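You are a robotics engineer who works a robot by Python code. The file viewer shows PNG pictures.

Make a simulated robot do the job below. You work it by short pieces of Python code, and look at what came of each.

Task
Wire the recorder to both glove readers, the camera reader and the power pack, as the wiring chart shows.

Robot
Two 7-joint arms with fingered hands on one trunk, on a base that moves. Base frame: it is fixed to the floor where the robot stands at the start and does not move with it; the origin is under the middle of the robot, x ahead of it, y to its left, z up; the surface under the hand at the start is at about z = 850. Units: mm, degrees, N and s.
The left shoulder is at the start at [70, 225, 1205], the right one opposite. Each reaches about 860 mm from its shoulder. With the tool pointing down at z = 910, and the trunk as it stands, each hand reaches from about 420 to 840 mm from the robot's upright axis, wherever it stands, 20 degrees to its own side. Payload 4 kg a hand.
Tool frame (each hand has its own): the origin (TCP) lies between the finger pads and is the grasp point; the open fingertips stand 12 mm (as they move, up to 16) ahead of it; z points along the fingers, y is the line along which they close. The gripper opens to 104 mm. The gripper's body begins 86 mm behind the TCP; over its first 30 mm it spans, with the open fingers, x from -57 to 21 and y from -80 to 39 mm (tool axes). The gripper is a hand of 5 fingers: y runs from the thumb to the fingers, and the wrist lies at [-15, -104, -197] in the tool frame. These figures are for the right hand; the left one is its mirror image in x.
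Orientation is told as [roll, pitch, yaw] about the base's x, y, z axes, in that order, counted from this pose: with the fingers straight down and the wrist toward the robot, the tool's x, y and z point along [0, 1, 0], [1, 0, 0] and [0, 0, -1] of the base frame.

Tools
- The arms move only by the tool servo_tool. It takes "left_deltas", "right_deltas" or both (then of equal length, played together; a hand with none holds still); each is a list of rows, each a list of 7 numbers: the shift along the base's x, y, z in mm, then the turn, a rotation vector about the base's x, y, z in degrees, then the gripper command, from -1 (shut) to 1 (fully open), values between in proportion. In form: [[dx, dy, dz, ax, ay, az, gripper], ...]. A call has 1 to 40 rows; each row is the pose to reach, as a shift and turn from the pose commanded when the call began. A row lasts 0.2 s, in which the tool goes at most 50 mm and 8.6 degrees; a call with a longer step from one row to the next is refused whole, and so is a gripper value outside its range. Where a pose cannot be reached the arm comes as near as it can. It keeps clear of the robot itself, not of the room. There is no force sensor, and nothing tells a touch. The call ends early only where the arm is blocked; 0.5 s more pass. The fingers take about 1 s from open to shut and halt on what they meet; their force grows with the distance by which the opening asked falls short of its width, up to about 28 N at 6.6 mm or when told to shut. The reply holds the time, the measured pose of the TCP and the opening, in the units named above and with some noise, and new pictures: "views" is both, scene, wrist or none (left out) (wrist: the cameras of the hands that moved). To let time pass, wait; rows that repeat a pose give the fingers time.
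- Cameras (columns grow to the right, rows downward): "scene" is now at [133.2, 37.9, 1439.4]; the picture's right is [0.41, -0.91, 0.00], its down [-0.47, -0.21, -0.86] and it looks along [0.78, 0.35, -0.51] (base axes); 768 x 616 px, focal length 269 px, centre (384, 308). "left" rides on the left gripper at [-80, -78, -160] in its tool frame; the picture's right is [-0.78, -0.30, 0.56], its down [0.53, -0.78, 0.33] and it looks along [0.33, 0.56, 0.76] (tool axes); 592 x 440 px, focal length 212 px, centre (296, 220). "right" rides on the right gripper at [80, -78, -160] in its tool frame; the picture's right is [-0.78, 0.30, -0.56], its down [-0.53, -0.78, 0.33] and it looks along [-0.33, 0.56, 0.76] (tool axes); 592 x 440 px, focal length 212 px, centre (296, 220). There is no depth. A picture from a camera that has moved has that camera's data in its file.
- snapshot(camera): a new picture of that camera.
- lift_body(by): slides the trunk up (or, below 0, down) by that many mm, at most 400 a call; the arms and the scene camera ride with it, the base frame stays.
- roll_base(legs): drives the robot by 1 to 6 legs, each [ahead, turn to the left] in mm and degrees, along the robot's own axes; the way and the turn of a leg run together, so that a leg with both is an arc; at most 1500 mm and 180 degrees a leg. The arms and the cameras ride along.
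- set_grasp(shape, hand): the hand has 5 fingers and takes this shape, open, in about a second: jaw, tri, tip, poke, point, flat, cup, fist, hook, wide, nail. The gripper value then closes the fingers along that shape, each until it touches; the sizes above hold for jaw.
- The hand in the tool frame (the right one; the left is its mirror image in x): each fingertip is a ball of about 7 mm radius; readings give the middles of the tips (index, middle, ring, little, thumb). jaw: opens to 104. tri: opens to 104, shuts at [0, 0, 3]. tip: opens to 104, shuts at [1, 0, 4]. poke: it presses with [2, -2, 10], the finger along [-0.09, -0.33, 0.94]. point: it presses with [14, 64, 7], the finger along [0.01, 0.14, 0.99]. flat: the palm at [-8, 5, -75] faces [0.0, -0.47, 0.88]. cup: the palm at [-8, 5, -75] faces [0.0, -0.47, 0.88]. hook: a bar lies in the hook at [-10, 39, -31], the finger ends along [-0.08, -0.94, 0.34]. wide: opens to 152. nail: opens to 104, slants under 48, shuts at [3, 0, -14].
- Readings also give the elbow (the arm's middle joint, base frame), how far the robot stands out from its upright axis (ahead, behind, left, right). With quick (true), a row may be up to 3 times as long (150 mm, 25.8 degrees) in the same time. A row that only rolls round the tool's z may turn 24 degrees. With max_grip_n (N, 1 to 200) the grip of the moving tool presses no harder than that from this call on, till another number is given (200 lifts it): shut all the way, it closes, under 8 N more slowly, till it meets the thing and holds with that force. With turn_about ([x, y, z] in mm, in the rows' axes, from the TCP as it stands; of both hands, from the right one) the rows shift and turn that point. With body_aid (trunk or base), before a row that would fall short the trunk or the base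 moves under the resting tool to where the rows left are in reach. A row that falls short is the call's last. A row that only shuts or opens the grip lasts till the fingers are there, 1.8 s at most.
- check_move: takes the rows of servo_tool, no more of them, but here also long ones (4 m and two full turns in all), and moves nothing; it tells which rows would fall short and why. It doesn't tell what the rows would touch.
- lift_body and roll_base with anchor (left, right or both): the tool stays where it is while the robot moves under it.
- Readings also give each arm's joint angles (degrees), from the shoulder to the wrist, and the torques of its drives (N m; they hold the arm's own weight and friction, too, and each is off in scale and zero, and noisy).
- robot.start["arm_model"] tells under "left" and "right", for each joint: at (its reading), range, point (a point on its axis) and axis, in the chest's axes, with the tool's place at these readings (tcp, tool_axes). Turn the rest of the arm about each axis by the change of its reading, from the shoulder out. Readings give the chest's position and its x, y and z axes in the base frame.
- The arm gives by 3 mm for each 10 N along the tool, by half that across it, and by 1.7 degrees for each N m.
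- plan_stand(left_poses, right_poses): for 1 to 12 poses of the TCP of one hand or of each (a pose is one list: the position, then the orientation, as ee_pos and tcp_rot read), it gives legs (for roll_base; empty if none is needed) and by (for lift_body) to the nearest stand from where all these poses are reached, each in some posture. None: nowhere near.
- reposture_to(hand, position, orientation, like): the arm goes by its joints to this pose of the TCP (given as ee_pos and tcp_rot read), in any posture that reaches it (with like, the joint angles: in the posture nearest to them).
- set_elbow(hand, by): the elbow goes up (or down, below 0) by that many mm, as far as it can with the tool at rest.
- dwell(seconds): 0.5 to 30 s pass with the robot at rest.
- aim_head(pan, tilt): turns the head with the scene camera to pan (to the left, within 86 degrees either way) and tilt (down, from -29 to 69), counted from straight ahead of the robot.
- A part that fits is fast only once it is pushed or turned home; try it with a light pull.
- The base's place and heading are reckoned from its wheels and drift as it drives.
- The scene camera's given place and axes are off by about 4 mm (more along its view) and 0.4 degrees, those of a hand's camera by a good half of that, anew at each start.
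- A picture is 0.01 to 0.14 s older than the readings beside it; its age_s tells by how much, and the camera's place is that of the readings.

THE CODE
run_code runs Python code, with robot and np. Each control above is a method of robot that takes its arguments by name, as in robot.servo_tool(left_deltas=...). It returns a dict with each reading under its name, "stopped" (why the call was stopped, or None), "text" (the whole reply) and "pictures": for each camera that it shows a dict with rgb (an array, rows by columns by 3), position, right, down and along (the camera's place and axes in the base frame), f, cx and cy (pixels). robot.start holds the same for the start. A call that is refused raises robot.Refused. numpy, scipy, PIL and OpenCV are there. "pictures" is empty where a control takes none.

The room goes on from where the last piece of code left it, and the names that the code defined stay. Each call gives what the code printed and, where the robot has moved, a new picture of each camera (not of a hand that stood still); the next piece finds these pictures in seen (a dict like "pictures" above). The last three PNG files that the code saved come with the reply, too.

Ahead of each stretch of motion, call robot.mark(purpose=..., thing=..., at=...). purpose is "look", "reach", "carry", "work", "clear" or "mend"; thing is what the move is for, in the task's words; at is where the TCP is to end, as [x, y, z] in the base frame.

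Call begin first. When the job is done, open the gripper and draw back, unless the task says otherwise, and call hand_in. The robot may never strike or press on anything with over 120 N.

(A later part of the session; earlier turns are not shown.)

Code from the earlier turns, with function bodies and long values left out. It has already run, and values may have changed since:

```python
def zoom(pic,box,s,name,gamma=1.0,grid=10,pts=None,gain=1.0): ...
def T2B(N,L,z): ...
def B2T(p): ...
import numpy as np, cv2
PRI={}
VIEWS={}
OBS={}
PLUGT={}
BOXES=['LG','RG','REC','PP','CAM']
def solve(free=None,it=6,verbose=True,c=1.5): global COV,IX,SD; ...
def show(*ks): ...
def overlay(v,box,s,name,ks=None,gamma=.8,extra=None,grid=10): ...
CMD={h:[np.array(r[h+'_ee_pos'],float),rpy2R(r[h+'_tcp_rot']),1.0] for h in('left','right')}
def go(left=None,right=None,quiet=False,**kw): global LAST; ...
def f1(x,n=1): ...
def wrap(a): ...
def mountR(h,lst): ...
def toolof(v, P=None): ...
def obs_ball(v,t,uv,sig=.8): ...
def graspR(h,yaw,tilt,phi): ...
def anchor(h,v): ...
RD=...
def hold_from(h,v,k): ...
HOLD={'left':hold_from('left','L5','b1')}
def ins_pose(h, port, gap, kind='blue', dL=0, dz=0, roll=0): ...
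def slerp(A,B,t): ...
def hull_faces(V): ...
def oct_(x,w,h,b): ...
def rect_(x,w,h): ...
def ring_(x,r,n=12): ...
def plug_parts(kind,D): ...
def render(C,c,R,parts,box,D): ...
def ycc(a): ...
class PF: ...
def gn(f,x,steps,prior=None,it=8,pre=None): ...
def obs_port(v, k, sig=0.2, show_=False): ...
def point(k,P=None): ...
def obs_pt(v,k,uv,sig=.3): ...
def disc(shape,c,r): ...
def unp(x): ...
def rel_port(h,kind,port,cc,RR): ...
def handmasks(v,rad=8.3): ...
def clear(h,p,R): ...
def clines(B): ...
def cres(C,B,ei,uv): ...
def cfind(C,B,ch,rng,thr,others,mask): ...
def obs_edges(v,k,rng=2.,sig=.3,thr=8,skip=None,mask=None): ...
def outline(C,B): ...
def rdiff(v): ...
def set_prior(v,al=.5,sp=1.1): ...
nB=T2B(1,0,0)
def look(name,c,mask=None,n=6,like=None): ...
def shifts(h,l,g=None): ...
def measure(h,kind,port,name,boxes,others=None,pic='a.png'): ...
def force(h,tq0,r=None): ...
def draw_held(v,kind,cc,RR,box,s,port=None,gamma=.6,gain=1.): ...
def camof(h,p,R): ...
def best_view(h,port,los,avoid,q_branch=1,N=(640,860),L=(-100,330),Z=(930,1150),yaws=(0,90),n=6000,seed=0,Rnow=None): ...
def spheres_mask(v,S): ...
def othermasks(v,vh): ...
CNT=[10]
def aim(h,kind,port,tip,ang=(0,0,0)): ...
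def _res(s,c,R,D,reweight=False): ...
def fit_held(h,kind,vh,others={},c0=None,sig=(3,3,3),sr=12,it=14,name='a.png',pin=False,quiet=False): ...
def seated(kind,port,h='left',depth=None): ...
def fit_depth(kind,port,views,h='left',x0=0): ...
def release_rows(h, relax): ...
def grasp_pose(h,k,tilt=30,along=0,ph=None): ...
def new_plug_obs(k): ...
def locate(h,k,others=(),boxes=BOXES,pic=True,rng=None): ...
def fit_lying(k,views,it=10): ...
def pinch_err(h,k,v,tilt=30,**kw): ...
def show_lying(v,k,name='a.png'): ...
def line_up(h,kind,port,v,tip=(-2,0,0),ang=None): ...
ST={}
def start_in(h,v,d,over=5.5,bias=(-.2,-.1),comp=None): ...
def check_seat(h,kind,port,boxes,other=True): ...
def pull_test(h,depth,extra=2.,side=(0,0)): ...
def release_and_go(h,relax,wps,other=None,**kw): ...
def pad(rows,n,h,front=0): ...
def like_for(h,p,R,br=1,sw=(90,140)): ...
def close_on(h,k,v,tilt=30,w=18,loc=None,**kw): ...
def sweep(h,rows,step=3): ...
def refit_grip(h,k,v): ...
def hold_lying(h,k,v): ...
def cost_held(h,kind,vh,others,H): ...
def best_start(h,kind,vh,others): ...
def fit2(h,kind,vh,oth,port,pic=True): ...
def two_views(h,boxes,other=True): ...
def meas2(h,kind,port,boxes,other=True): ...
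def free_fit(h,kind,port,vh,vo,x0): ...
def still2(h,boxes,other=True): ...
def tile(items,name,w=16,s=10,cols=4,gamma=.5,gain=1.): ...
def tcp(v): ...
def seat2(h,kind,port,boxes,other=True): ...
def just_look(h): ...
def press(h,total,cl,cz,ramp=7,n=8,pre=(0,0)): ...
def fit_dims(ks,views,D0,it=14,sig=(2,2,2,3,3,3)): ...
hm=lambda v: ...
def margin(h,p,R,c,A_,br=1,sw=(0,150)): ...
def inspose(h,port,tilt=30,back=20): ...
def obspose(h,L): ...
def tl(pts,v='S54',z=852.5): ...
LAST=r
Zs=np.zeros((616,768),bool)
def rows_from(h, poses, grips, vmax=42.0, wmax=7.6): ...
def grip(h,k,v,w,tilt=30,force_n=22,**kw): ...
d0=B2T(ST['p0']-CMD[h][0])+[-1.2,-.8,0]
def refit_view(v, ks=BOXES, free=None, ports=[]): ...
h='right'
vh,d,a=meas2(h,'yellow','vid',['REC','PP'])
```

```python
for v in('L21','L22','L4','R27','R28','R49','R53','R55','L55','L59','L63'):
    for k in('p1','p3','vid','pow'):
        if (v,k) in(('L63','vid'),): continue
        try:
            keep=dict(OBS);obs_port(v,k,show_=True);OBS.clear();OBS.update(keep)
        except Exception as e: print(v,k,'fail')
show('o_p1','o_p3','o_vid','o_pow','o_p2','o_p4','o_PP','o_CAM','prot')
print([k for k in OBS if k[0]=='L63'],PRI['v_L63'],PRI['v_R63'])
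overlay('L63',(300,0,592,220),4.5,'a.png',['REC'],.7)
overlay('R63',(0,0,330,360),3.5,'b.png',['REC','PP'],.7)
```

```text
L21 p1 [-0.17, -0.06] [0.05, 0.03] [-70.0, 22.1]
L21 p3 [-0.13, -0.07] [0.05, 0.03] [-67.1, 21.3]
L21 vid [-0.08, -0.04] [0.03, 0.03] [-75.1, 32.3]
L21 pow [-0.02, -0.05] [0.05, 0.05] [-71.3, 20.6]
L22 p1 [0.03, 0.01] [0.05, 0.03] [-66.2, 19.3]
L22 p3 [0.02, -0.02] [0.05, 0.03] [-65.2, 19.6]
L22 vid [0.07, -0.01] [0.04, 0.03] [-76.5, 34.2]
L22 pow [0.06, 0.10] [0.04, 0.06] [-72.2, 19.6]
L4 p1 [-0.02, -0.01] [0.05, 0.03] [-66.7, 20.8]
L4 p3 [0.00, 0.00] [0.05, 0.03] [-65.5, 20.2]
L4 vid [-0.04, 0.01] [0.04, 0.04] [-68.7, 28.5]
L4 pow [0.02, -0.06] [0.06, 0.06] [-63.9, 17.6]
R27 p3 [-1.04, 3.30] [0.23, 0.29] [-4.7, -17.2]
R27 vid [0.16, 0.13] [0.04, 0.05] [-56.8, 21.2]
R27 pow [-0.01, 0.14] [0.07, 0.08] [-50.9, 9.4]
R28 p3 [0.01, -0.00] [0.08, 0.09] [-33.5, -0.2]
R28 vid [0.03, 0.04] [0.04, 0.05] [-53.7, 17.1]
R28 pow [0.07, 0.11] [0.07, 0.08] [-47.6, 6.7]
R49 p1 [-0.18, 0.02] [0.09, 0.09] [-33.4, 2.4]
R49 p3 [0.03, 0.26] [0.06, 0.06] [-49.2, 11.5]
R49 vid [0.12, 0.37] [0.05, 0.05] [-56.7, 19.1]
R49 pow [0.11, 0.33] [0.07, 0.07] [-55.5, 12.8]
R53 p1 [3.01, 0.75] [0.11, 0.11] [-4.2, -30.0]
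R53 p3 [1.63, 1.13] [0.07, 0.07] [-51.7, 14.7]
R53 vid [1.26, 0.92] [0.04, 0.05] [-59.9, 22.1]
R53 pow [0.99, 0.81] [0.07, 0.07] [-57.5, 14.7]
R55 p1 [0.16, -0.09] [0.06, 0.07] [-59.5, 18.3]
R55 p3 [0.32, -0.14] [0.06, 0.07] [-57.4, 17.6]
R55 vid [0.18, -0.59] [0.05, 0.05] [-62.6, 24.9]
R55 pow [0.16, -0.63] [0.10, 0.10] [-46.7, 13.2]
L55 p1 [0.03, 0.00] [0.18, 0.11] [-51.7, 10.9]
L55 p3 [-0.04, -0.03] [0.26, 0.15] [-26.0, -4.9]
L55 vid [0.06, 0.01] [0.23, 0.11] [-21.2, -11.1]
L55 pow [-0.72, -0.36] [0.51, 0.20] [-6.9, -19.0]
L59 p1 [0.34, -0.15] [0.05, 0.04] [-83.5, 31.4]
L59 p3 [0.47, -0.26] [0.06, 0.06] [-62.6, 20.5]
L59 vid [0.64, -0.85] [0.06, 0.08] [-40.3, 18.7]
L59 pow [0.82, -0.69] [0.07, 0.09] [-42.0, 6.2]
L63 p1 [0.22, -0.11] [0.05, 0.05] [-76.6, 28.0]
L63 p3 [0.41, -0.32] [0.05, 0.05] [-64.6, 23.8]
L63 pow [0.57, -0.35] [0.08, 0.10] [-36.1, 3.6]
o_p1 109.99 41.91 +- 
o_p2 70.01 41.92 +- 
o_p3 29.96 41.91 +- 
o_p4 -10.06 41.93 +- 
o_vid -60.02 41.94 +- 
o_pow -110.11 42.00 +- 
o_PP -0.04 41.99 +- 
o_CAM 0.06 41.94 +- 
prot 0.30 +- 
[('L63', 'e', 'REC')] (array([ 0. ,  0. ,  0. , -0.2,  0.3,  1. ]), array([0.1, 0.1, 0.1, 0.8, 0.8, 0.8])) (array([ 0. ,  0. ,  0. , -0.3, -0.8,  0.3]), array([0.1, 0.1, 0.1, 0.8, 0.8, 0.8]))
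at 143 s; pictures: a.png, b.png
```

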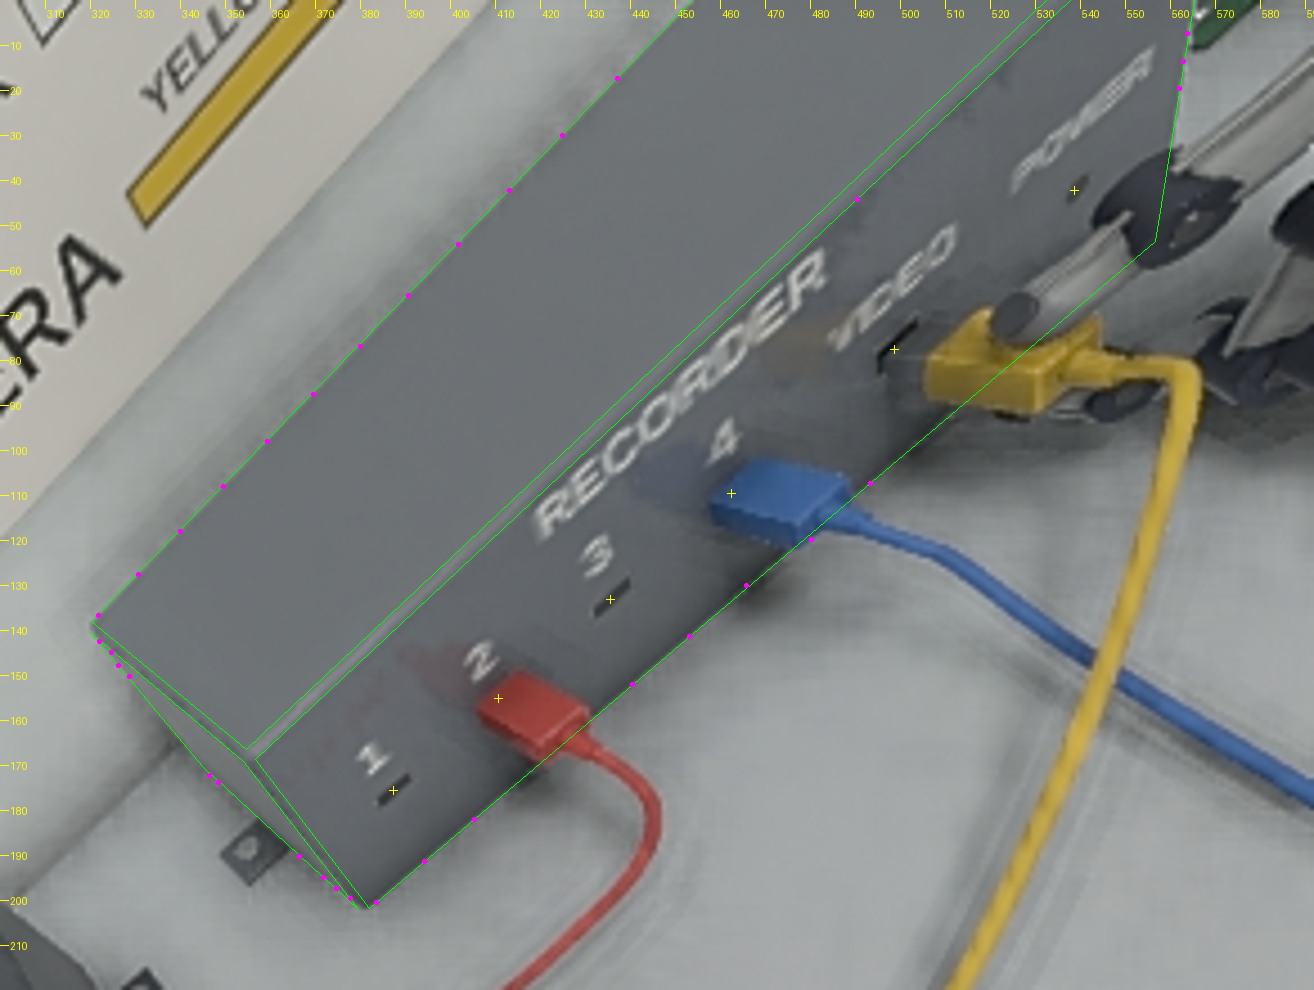

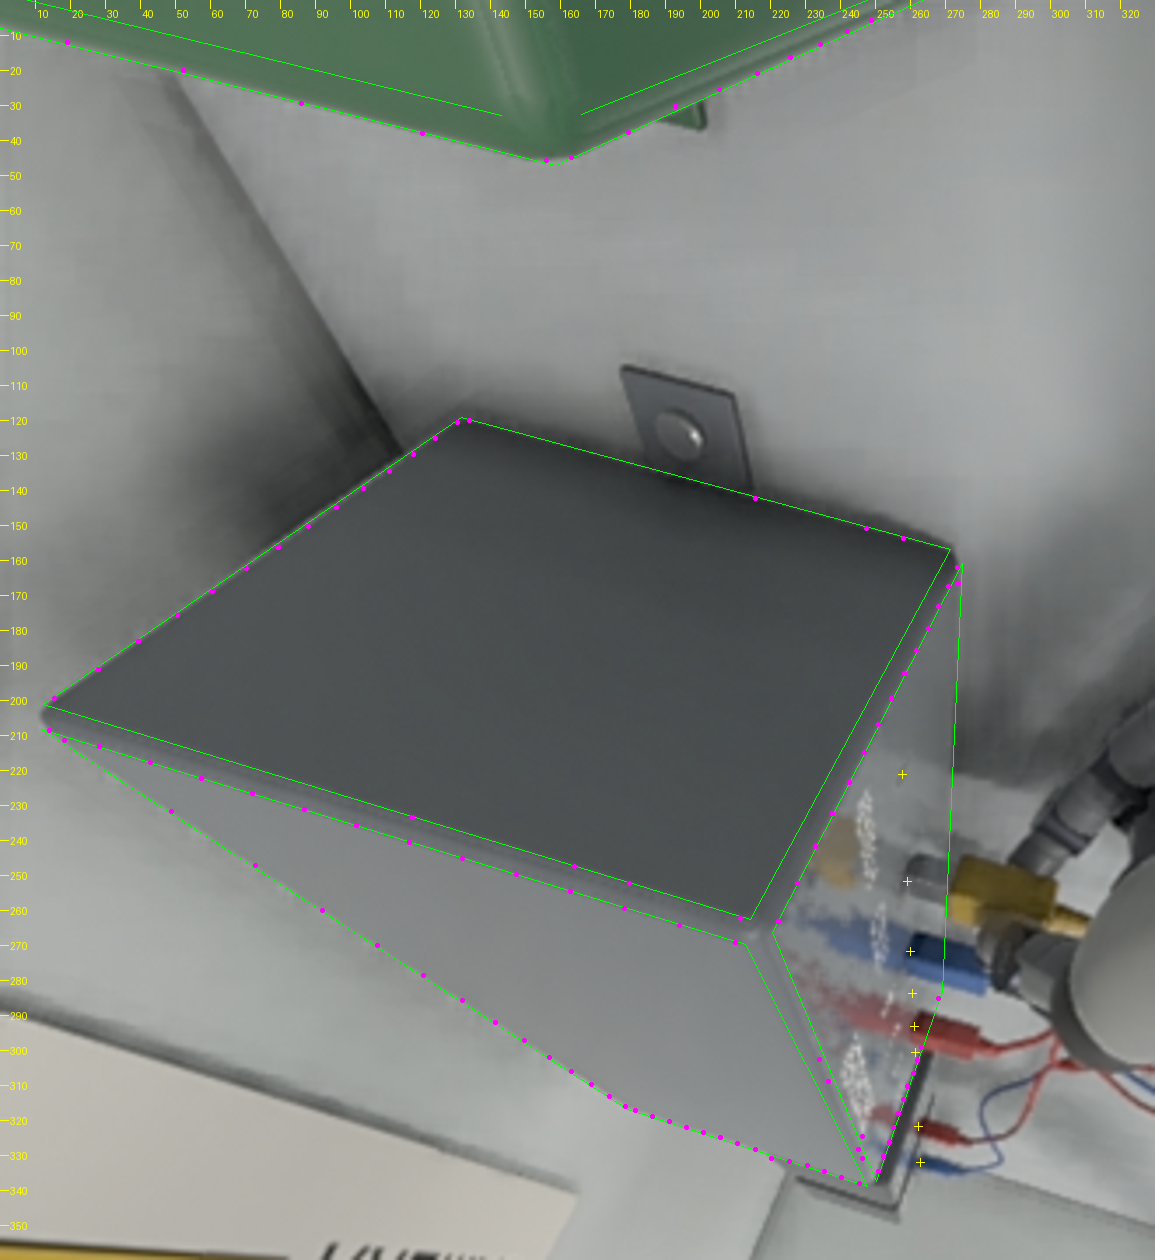

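```python
OBSP=['p1','p3','pow'];OBOX=['REC','RG']
def loosen(v,sp=1.5,sr=.12): PRI['v_'+v]=(PRI['v_'+v][0],np.array([sr]*3+[sp]*3))
def refit_obs(v,boxes,ports):
    loosen(v)
    for it,rg in enumerate((3,2,1.5,1.5)):
        for k in boxes: obs_edges(v,k,rg,thr=8)
        if it>=1:
            for k in ports: obs_port(v,k,sig=.06,show_=it==3)
        solve(free=['v_'+v],it=2,verbose=it==3)
    show('v_'+v)
def two_views(h,boxes,other=True):
    CNT[0]+=1;o='right' if h=='left' else 'left';vh=h[0].upper()+str(CNT[0]);look(vh,h);loosen(vh);refit_view(vh,boxes)
    vo=(o[0].upper() if other is True else 'S')+str(CNT[0]);look(vo,o if other is True else 'scene')
    p,R=toolof(vh);K=np.array([[0,0,0],[0,-20,-20],[0,20,-20],[0,-35,-55],[0,20,-60],[25,15,-45],[45,10,-60],[15,-25,-100],[15,-60,-140],[15,-104,-197],[-80,-78,-160],[-40,-85,-170]],float)*([1,1,1] if h=='left' else [-1,1,1])
    VIEWS[vo]['mask']=spheres_mask(vo,[(p+R@k,r) for k,r in zip(K,[26,20,22,30,28,28,28,55,55,60,35,30])])|VIEWS[vo].get('mask',False);refit_obs(vo,OBOX if other is True else BOXES,OBSP)
    print(' true-cmd',f1(B2T(p-CMD[h][0]),2));return vh,vo
Hk=HOLD['right']
for n in(60,61,62,63):
    vh,vo='R%d'%n,'L%d'%n;loosen(vh);refit_view(vh,['REC','PP']);refit_obs(vo,OBOX,OBSP);HOLD['right']=Hk
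    print(n,'TCP',f1(B2T(toolof(vh)[0]),2),'reading',f1(B2T(np.array(RD[vh][0]))))
    d,a=fit2('right','yellow',vh,{vo:othermasks(vo,vh)},'vid')
```

```text
n 90 median 0.22 >3: 0 step 0.0
v_R60 0.12 -0.09 -0.01 0.42 -1.86 0.19 +- 0.04 0.07 0.06 0.26 0.21 0.19
L60 p1 [-0.01, 0.00] [0.05, 0.05] [-77.7, 28.6]
L60 p3 [0.02, 0.01] [0.05, 0.05] [-64.6, 22.4]
L60 pow [0.17, -0.07] [0.08, 0.11] [-37.4, 4.5]
n 60 median 0.15 >3: 0 step 0.001
v_L60 0.03 -0.08 -0.05 -0.13 0.92 1.27 +- 0.05 0.09 0.05 0.42 0.37 0.48
60 TCP [892.93, -95.16, 895.22] reading [893.6, -91.9, 895.3]
 start [(np.float64(0.309), 0, 0, -1.2), (np.float64(0.311), 0, 0, 0), (np.float64(0.327), 4.5, 0, -1.2)]
 x [0.69, 0.91, -1.31, 2.37, -1.30, -0.62] sd [0.05, 0.05, 0.06, 0.47, 0.23, 0.20] last [0.00, -0.01, 0.00, -0.01, -0.00, 0.00]
 tips in plug frame [-3.8, -9.7, 4.1, -4.0, 11.7, 4.9] plug in tool [2.6, 1.8, 7.7] turn vs nominal [2.1, -3.4, 1.5]
 cost 0.257
 tip rel. vid: N,L,z [-2.67, 0.15, 0.73] turn about N,L,z [-0.2, 0.6, -2.4]
n 98 median 0.32 >3: 1 step 0.001
v_R61 0.02 -0.04 -0.24 0.12 -2.79 0.39 +- 0.04 0.07 0.03 0.14 0.05 0.17
L61 p1 [0.01, 0.01] [0.05, 0.05] [-80.9, 31.4]
L61 p3 [-0.01, 0.01] [0.06, 0.06] [-61.2, 20.7]
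L61 pow [-0.03, -0.05] [0.08, 0.11] [-38.3, 7.4]
n 62 median 0.15 >3: 0 step 0.002
v_L61 0.05 -0.04 -0.07 -0.24 0.04 0.24 +- 0.05 0.09 0.05 0.42 0.39 0.48
61 TCP [897.89, -94.69, 893.22] reading [897.5, -92.1, 892.5]
 start [(np.float64(0.288), 4.5, 8, -1.2), (np.float64(0.29), 4.5, 0, 0), (np.float64(0.292), 0, 0, -1.2)]
 x [-1.57, 1.07, -1.13, 0.08, -4.63, -2.80] sd [0.04, 0.05, 0.05, 0.45, 0.22, 0.19] last [-0.01, 0.00, 0.00, -0.14, -0.04, -0.04]
 tips in plug frame [-1.8, -10.1, 2.5, -4.1, 11.8, 3.3] plug in tool [0.6, 1.9, 6.2] turn vs nominal [-0.3, 1.2, 3.8]
 cost 0.192
 tip rel. vid: N,L,z [-0.21, 2.42, -0.49] turn about N,L,z [-2.7, -1.2, 2.3]
n 95 median 0.34 >3: 0 step 0.008
v_R62 0.06 -0.10 -0.18 -0.18 -0.85 -0.80 +- 0.04 0.07 0.03 0.15 0.05 0.17
L62 p1 [-0.02, 0.02] [0.05, 0.04] [-82.6, 32.5]
L62 p3 [0.07, 0.01] [0.05, 0.05] [-65.6, 22.0]
L62 pow [0.22, -0.05] [0.08, 0.11] [-36.1, 3.2]
n 63 median 0.2 >3: 0 step 0.01
v_L62 -0.04 -0.10 -0.12 -0.30 0.20 1.72 +- 0.05 0.09 0.05 0.42 0.38 0.48
62 TCP [895.90, -94.70, 893.69] reading [895.5, -91.2, 894.4]
 start [(np.float64(0.222), 0, 0, 0), (np.float64(0.242), 4.5, 0, 0), (np.float64(0.255), 0, 0, -1.2)]
 x [-0.06, 0.02, -0.75, 2.23, 1.41, 0.32] sd [0.04, 0.05, 0.05, 0.42, 0.23, 0.19] last [-0.00, -0.00, -0.00, -0.05, -0.01, -0.02]
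 tips in plug frame [-3.5, -10.3, 3.5, -4.1, 12.4, 4.1] plug in tool [2.2, 1.6, 6.9] turn vs nominal [1.9, -0.7, 2.4]
 cost 0.208
 tip rel. vid: N,L,z [-0.42, 1.24, -0.09] turn about N,L,z [-0.4, -0.3, 0.2]
n 108 median 0.33 >3: 0 step 0.006
v_R63 0.01 -0.16 -0.23 0.19 -2.28 0.68 +- 0.04 0.07 0.03 0.15 0.06 0.17
L63 p1 [-0.02, 0.02] [0.05, 0.05] [-77.0, 28.5]
L63 p3 [0.11, -0.04] [0.05, 0.05] [-64.1, 23.0]
L63 pow [0.23, 0.05] [0.08, 0.10] [-36.6, 4.4]
n 62 median 0.14 >3: 0 step 0.01
v_L63 -0.09 -0.10 -0.12 -0.38 0.50 1.84 +- 0.05 0.09 0.05 0.42 0.39 0.48
63 TCP [895.75, -97.51, 892.04] reading [894.9, -94.4, 892.0]
 start [(np.float64(0.218), 0, 0, 0), (np.float64(0.24), 4.5, 0, 0), (np.float64(0.247), 0, 0, -1.2)]
 x [0.12, -0.09, -0.40, 0.04, -0.09, -0.04] sd [0.05, 0.05, 0.06, 0.47, 0.24, 0.21] last [0.00, -0.00, -0.00, -0.08, 0.01, -0.00]
 tips in plug frame [-3.5, -10.3, 2.9, -3.5, 11.3, 4.6] plug in tool [2.6, 1.7, 6.6] turn vs nominal [-0.2, -2.3, 2.0]
 cost 0.21
 tip rel. vid: N,L,z [-0.41, -2.62, -1.98] turn about N,L,z [-2.6, 0.1, -1.4]
at 143 s; pictures: a.png
```

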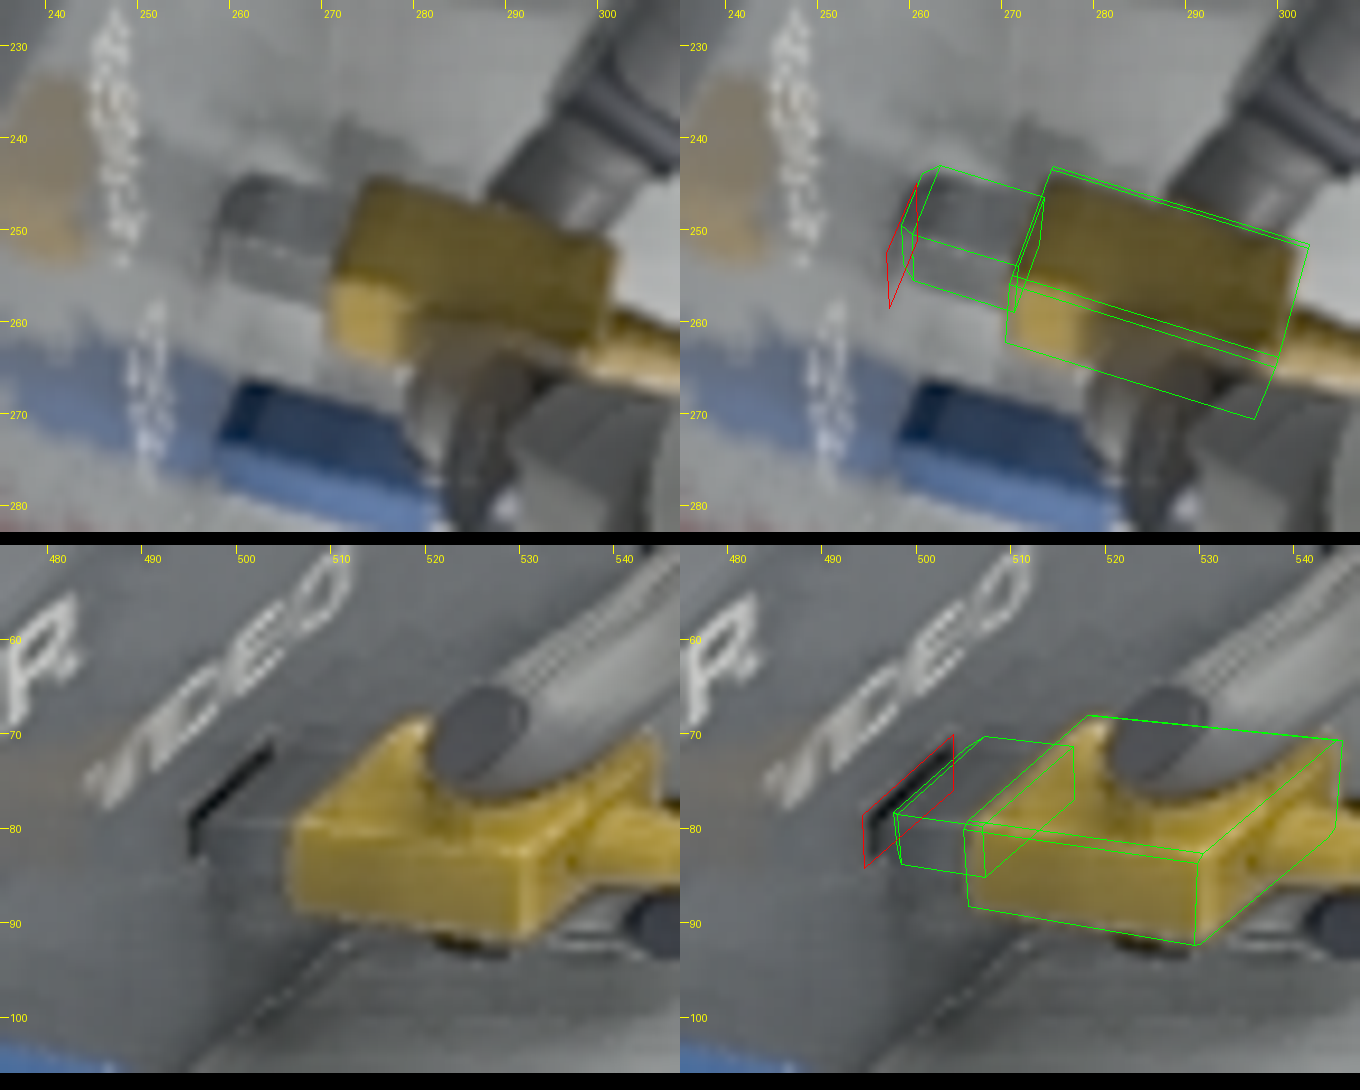

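```python
h='right';anchor(h,vh)
robot.mark(purpose='work',thing='push the yellow plug into VIDEO',at=(toolof(vh)[0]+13*nB).tolist())
ST.update(tq0=np.array(LAST[h+'_joint torques']),p0=CMD[h][0]+T2B(.4,2.4,1.6))
go(right=shifts(h,[(0,1.1,.7),(.2,2.0,1.3),(.8,2.4,1.6),(1.6,2.4,1.6)]))
vh,d,a=meas2(h,'yellow','vid',['REC','PP'])
```

```text
anchor shift [1.26, 0.37, -1.44] [0.03, 0.02, -0.14]
right t 144.1 pos [897.6, 86.5, 893.8] T [897.0, -92.7, 893.8] rot [-15.1, 86.7, -122.4] dev(T) [-0.4, 2.4, 0.2] [-0.0, 0.1, 0.4] gap 15.2
   q [79.4, 67.6, -113.9, 107.2, -99.6, 9.6, -5.7] tq [11.94, 2.66, 6.71, 2.49, 0.06, -0.69, 0.02] tips [1.1, 12.1, 2.6] [1.2, -9.5, 0.8] chest z 1205.5
n 96 median 0.3 >3: 1 step 0.002
v_R64 0.02 -0.07 -0.18 0.86 -1.33 0.84 +- 0.04 0.07 0.03 0.15 0.06 0.18
L64 p1 [0.00, 0.01] [0.05, 0.05] [-80.0, 30.0]
L64 p3 [0.04, -0.02] [0.05, 0.05] [-64.9, 23.8]
L64 pow [0.03, -0.01] [0.06, 0.09] [-51.3, 23.6]
n 60 median 0.17 >3: 1 step 0.002
v_L64 -0.05 -0.10 -0.11 -0.37 0.34 1.80 +- 0.05 0.09 0.05 0.42 0.37 0.48
 true-cmd [-0.37, 0.23, 0.64]
 start [(np.float64(0.205), 0, 0, 0), (np.float64(0.235), -4.5, 0, 0), (np.float64(0.242), 0, 0, -1.2)]
 x [0.13, 0.01, -0.15, 1.78, -0.60, -0.15] sd [0.05, 0.05, 0.06, 0.47, 0.24, 0.19] last [-0.00, 0.00, 0.00, -0.02, -0.01, -0.00]
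 tips in plug frame [-3.6, -10.2, 3.4, -3.6, 11.4, 4.4] plug in tool [2.6, 1.6, 6.8] turn vs nominal [1.6, -2.8, 1.9]
 cost 0.204
 tip rel. vid: N,L,z [0.95, -0.12, 0.17] turn about N,L,z [-0.8, 0.3, -2.0]
at 144 s; pictures: scene, a.png
```

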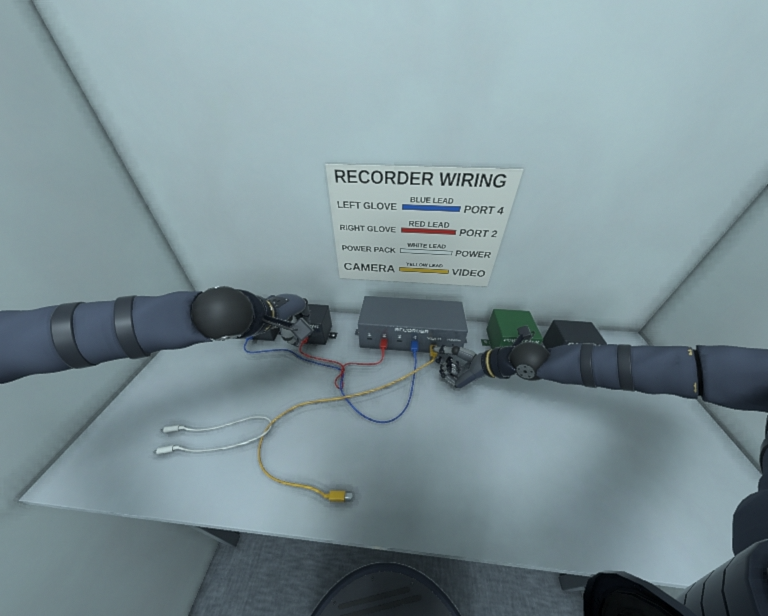

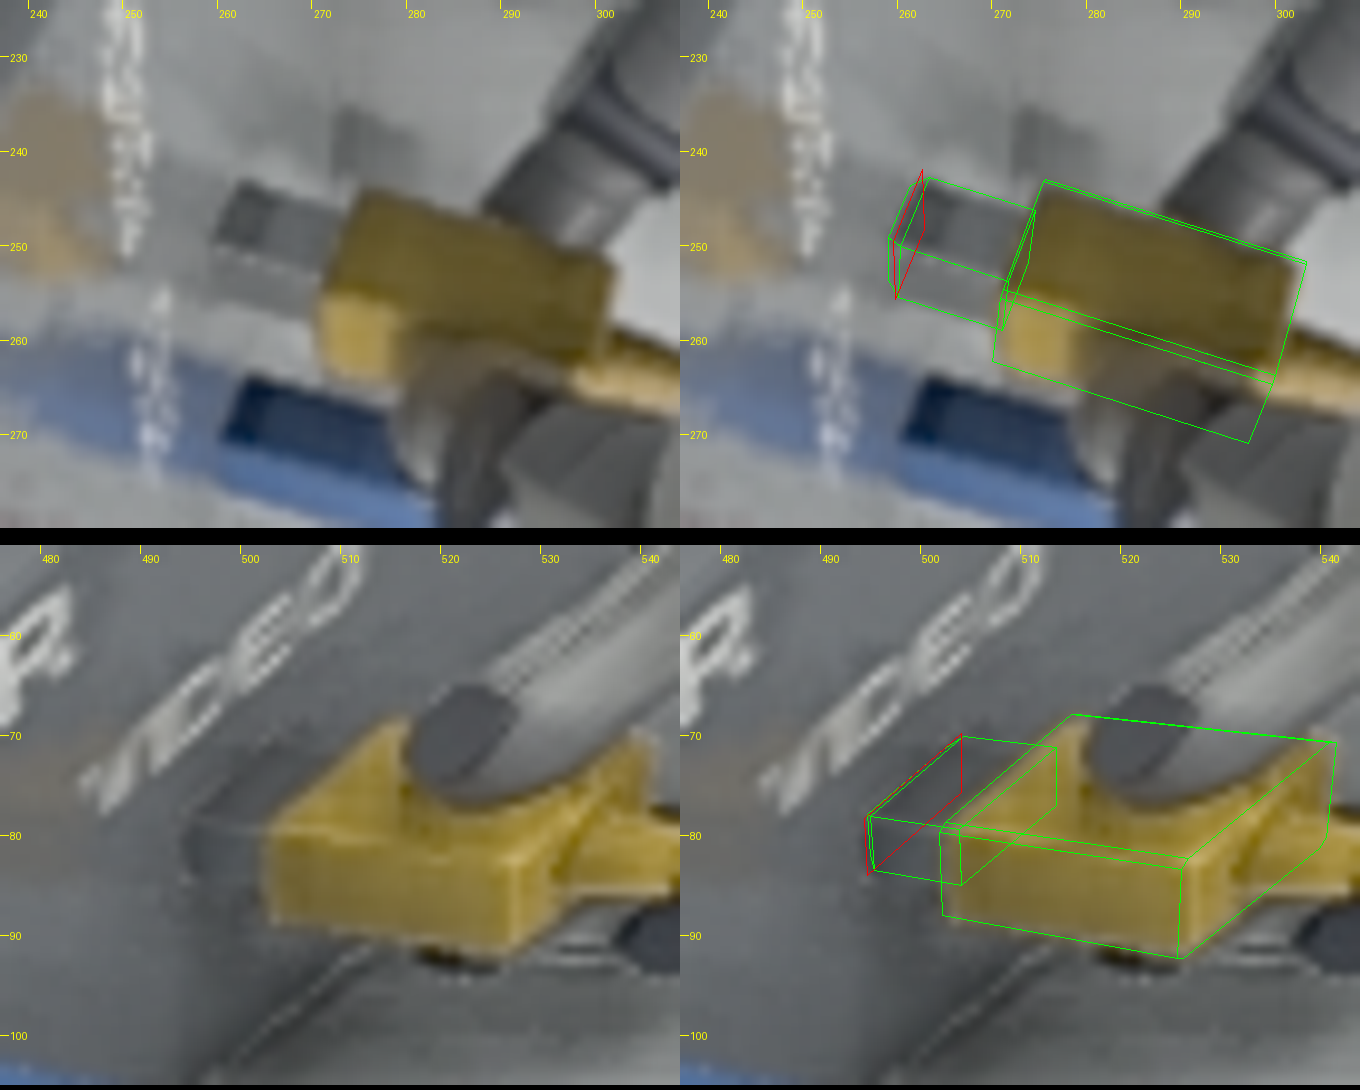

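```python
h='right'
press(h,11,.2,.3,ramp=8,n=6)
vh,vo,d,a=seat2(h,'yellow','vid',['REC','PP'])
```

```text
right t 145.6 pos [903.6, 88.7, 895.6] T [903.3, -91.8, 895.6] rot [-17.8, 86.3, -124.9] dev(T) [-5.1, 1.8, -0.4] [-0.2, 0.5, 0.6] gap 15.3
   q [80.2, 66.6, -114.3, 105.6, -92.6, 10.1, -11.8] tq [15.2, 2.28, 9.58, -0.36, 0.04, -1.75, 0.06] tips [0.8, 13.0, 3.1] [-0.1, -9.8, 1.3] chest z 1205.4
 force [6.4, 0.4, 2.0]
n 101 median 0.32 >3: 0 step 0.0
v_R65 0.06 0.00 -0.21 -0.67 -0.53 -0.44 +- 0.04 0.07 0.03 0.13 0.06 0.19
L65 p1 [-0.02, 0.01] [0.05, 0.05] [-78.8, 29.3]
L65 p3 [-0.00, -0.01] [0.05, 0.06] [-59.9, 18.2]
L65 pow [-2.41, 1.68] [0.07, 0.11] [22.0, -42.0]
n 57 median 0.08 >3: 1 step 0.002
v_L65 -0.03 -0.04 -0.01 0.24 0.55 0.32 +- 0.07 0.09 0.07 0.43 0.55 0.51
 true-cmd [-4.58, -0.86, -0.73]
 TCP [903.77, -94.37, 895.31] pushed [12.2, 1.6, 2.4]
[(np.float64(0.292), np.float64(-5.0), 0), (np.float64(0.299), np.float64(-6.0), 0), (np.float64(0.313), np.float64(-4.0), 0)]
 x [-0.38, 0.75, -0.97, 0.07, -3.92, -1.47] sd [0.04, 0.05, 0.06, 0.46, 0.22, 0.19] last [-0.00, 0.00, 0.00, -0.07, -0.06, 0.01]
 tips in plug frame [-2.8, -10.6, 2.8, -4.0, 12.2, 3.0] plug in tool [2.2, 2.2, 6.3] turn vs nominal [2.6, -4.8, 1.1]
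 tip rel. vid: N,L,z [7.05, -0.80, 0.09] turn about N,L,z [0.1, 1.5, -3.9]
at 146 s; pictures: scene, right, a.png
```

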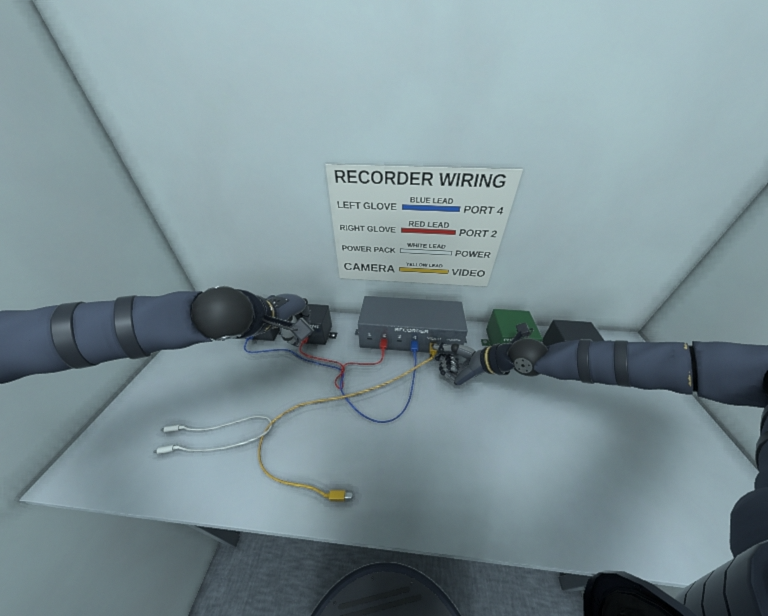

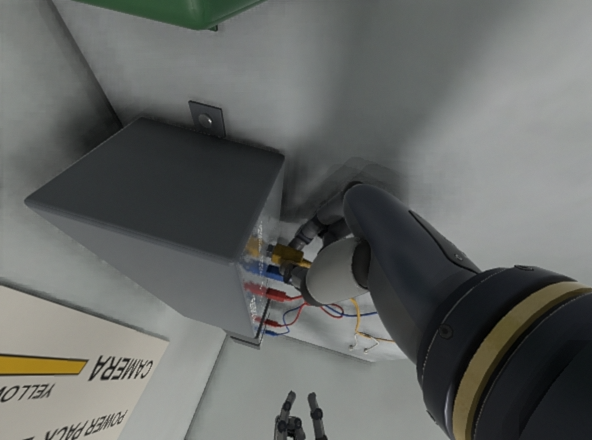

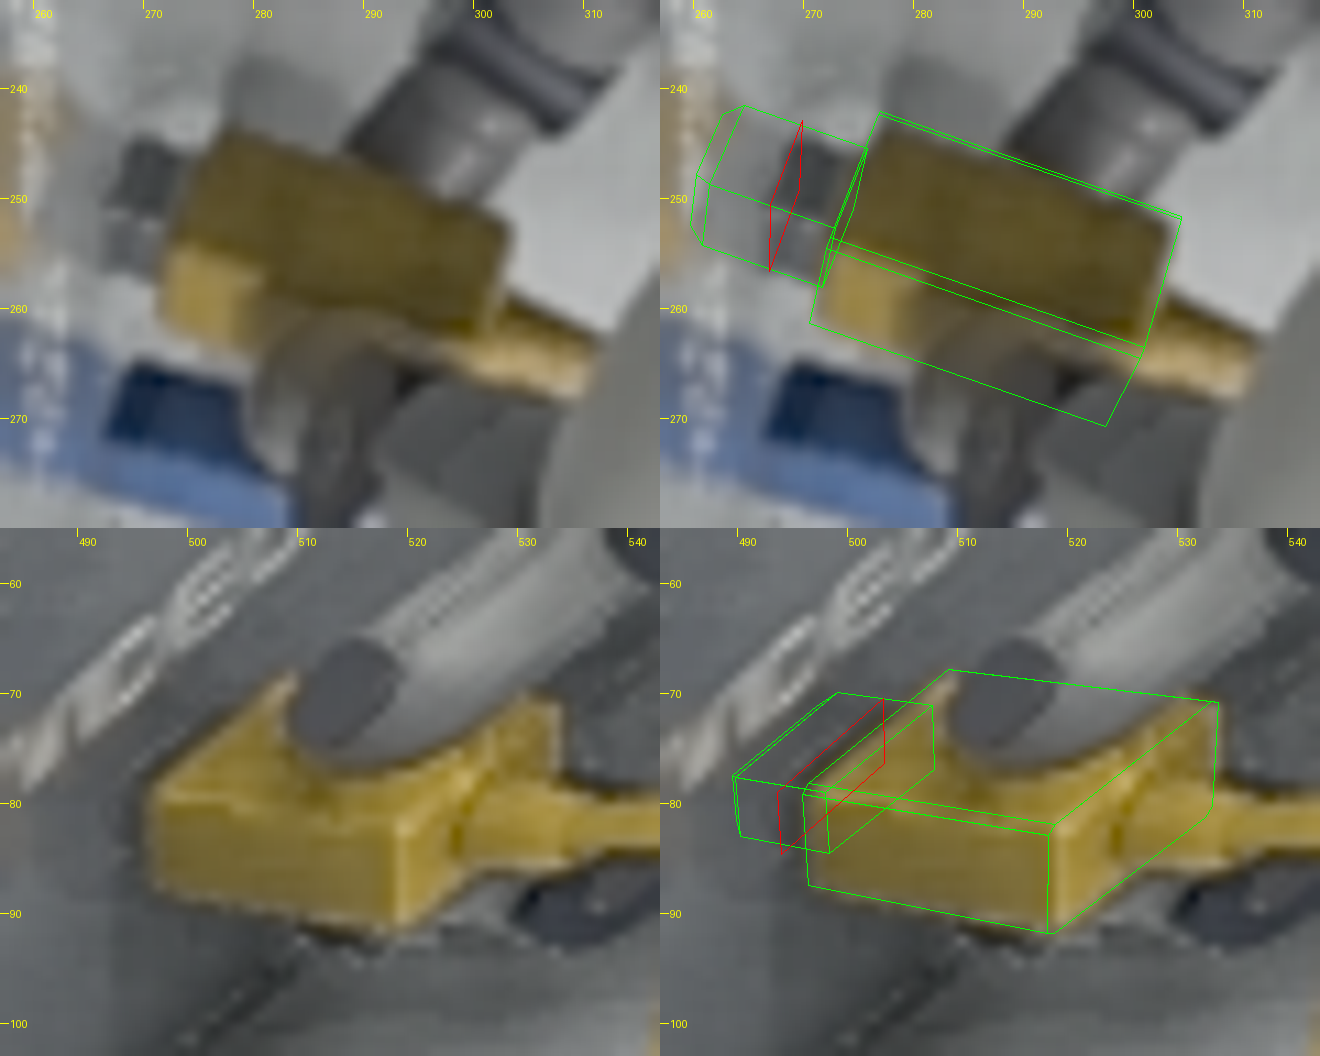

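```python
h='right';OBSP=['p1','p3']
press(h,10.5,-.1,0,ramp=6,n=6)
vh,vo,d,a=seat2(h,'yellow','vid',['REC','PP'])
```

```text
right t 147.0 pos [909.9, 88.9, 894.0] T [909.5, -92.8, 894.0] rot [-17.9, 86.3, -124.9] dev(T) [-9.3, 1.3, -2.0] [-0.2, 0.5, 0.7] gap 14.6
   q [79.0, 66.2, -112.4, 103.7, -84.3, 11.2, -20.3] tq [16.45, 3.95, 11.1, -3.34, 0.08, -2.57, 0.26] tips [0.8, 13.0, 3.1] [-0.5, -9.6, 1.5] chest z 1205.4
 force [12.6, -0.9, 1.9]
n 105 median 0.21 >3: 0 step 0.002
v_R66 0.01 -0.14 -0.18 0.92 -3.10 0.21 +- 0.04 0.07 0.03 0.17 0.15 0.18
L66 p1 [0.02, -0.00] [0.05, 0.05] [-82.7, 32.6]
L66 p3 [-0.03, -0.01] [0.06, 0.06] [-60.7, 19.3]
n 57 median 0.11 >3: 1 step 0.003
v_L66 -0.05 -0.06 -0.07 0.46 0.57 0.12 +- 0.07 0.09 0.07 0.43 0.55 0.51
 true-cmd [-8.80, -2.23, -1.20]
 TCP [910.05, -96.33, 894.84] pushed [22.7, 1.0, 2.4]
[(np.float64(0.259), np.float64(0.0), 0), (np.float64(0.295), np.float64(0.0), 5), (np.float64(0.304), np.float64(-1.0), 0)]
 x [0.42, 0.28, 0.27, -0.33, -3.16, -1.83] sd [0.04, 0.05, 0.06, 0.48, 0.23, 0.19] last [-0.00, -0.01, 0.00, 0.03, -0.00, -0.04]
 tips in plug frame [-2.3, -10.7, 3.3, -3.9, 12.0, 3.3] plug in tool [1.5, 2.2, 6.7] turn vs nominal [2.2, -4.4, 0.9]
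 tip rel. vid: N,L,z [12.87, -1.70, -0.54] turn about N,L,z [-0.3, 1.8, -3.2]
at 147 s; pictures: scene, right, a.png
```

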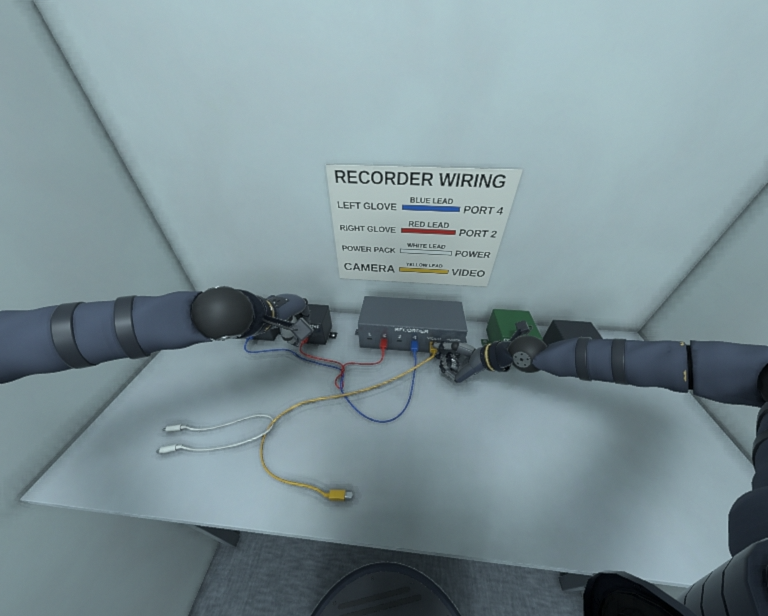

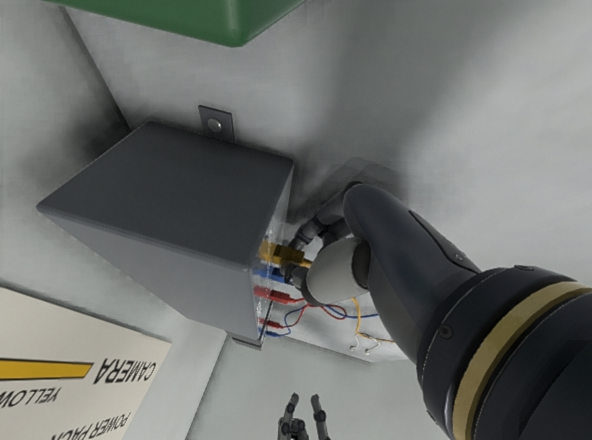

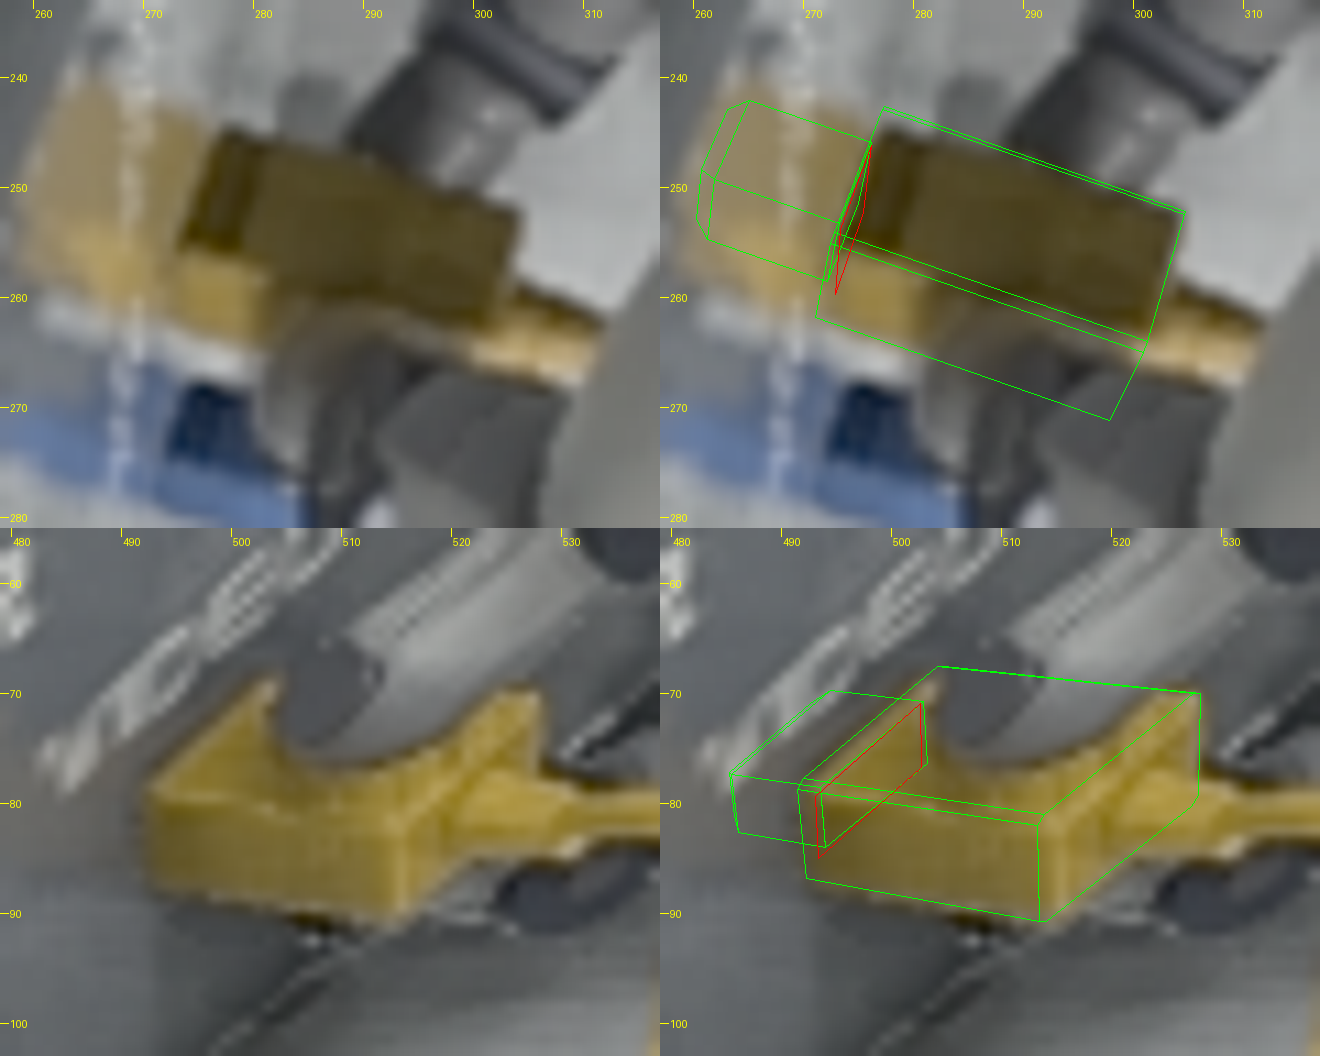

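```python
h='right'
pull_test(h,12.6,extra=0,side=(0,.5))
print('force',f1(force(h,ST['tq0'])[0]))
vh,vo,d,a=seat2(h,'yellow','vid',['REC','PP'])
look('S67','scene');refit_view('S67',['LG','REC','CAM'])
fit_lying('y2',{'S67':(Zs,Zs)})
zoom(VIEWS['S67']['pic'],(120,320,520,540),3.5,'b.png',.8,grid=20)
```

```text
right t 148.0 pos [907.7, 89.0, 893.7] T [907.4, -92.3, 893.7] rot [-13.5, 86.7, -120.9] dev(T) [1.6, 2.8, -0.4] [-0.1, 0.1, 0.3] gap 14.3
   q [79.9, 66.7, -114.0, 105.2, -91.8, 9.7, -13.0] tq [10.77, 2.5, 6.18, 3.43, 0.22, -0.63, -0.09] tips [1.6, 11.9, 3.2] [1.5, -9.5, 1.2] chest z 1205.3
force [-5.4, -2.9, 2.8]
n 102 median 0.33 >3: 0 step 0.003
v_R67 0.05 0.02 -0.19 1.45 -1.84 1.44 +- 0.04 0.07 0.03 0.12 0.05 0.18
L67 p1 [0.02, 0.04] [0.05, 0.05] [-78.2, 29.3]
L67 p3 [0.01, -0.01] [0.05, 0.05] [-65.2, 22.7]
n 58 median 0.16 >3: 0 step 0.004
v_L67 -0.01 -0.09 -0.04 0.67 0.01 0.92 +- 0.07 0.09 0.07 0.43 0.55 0.50
 true-cmd [2.11, -0.49, 0.43]
 TCP [907.86, -95.60, 894.56] pushed [9.6, 0.0, 0.5]
[(np.float64(0.255), np.float64(0.0), 0), (np.float64(0.298), np.float64(-1.0), 0), (np.float64(0.304), np.float64(0.0), 5)]
 x [0.58, -0.02, 0.20, 0.86, -1.31, -0.76] sd [0.05, 0.05, 0.06, 0.44, 0.23, 0.19] last [-0.00, -0.01, 0.01, -0.01, -0.04, -0.02]
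 tips in plug frame [-4.1, -9.4, 3.1, -4.6, 12.0, 3.6] plug in tool [3.8, 2.2, 7.2] turn vs nominal [3.2, -2.2, 1.4]
 tip rel. vid: N,L,z [13.07, -0.79, -0.37] turn about N,L,z [0.9, 0.8, -1.3]
n 91 median 0.22 >3: 3 step 0.0
v_S67 0.02 0.02 -0.05 -0.27 -0.02 0.18 +- 0.04 0.04 0.04 0.47 0.51 0.48
y2 T [576.64, 88.93, 858.19] yaw -74.0 moved [-1.33, -0.39, 9.18] sd [0.12, 0.13, 0.38]
at 148 s; pictures: scene, right, a.png, b.png
```

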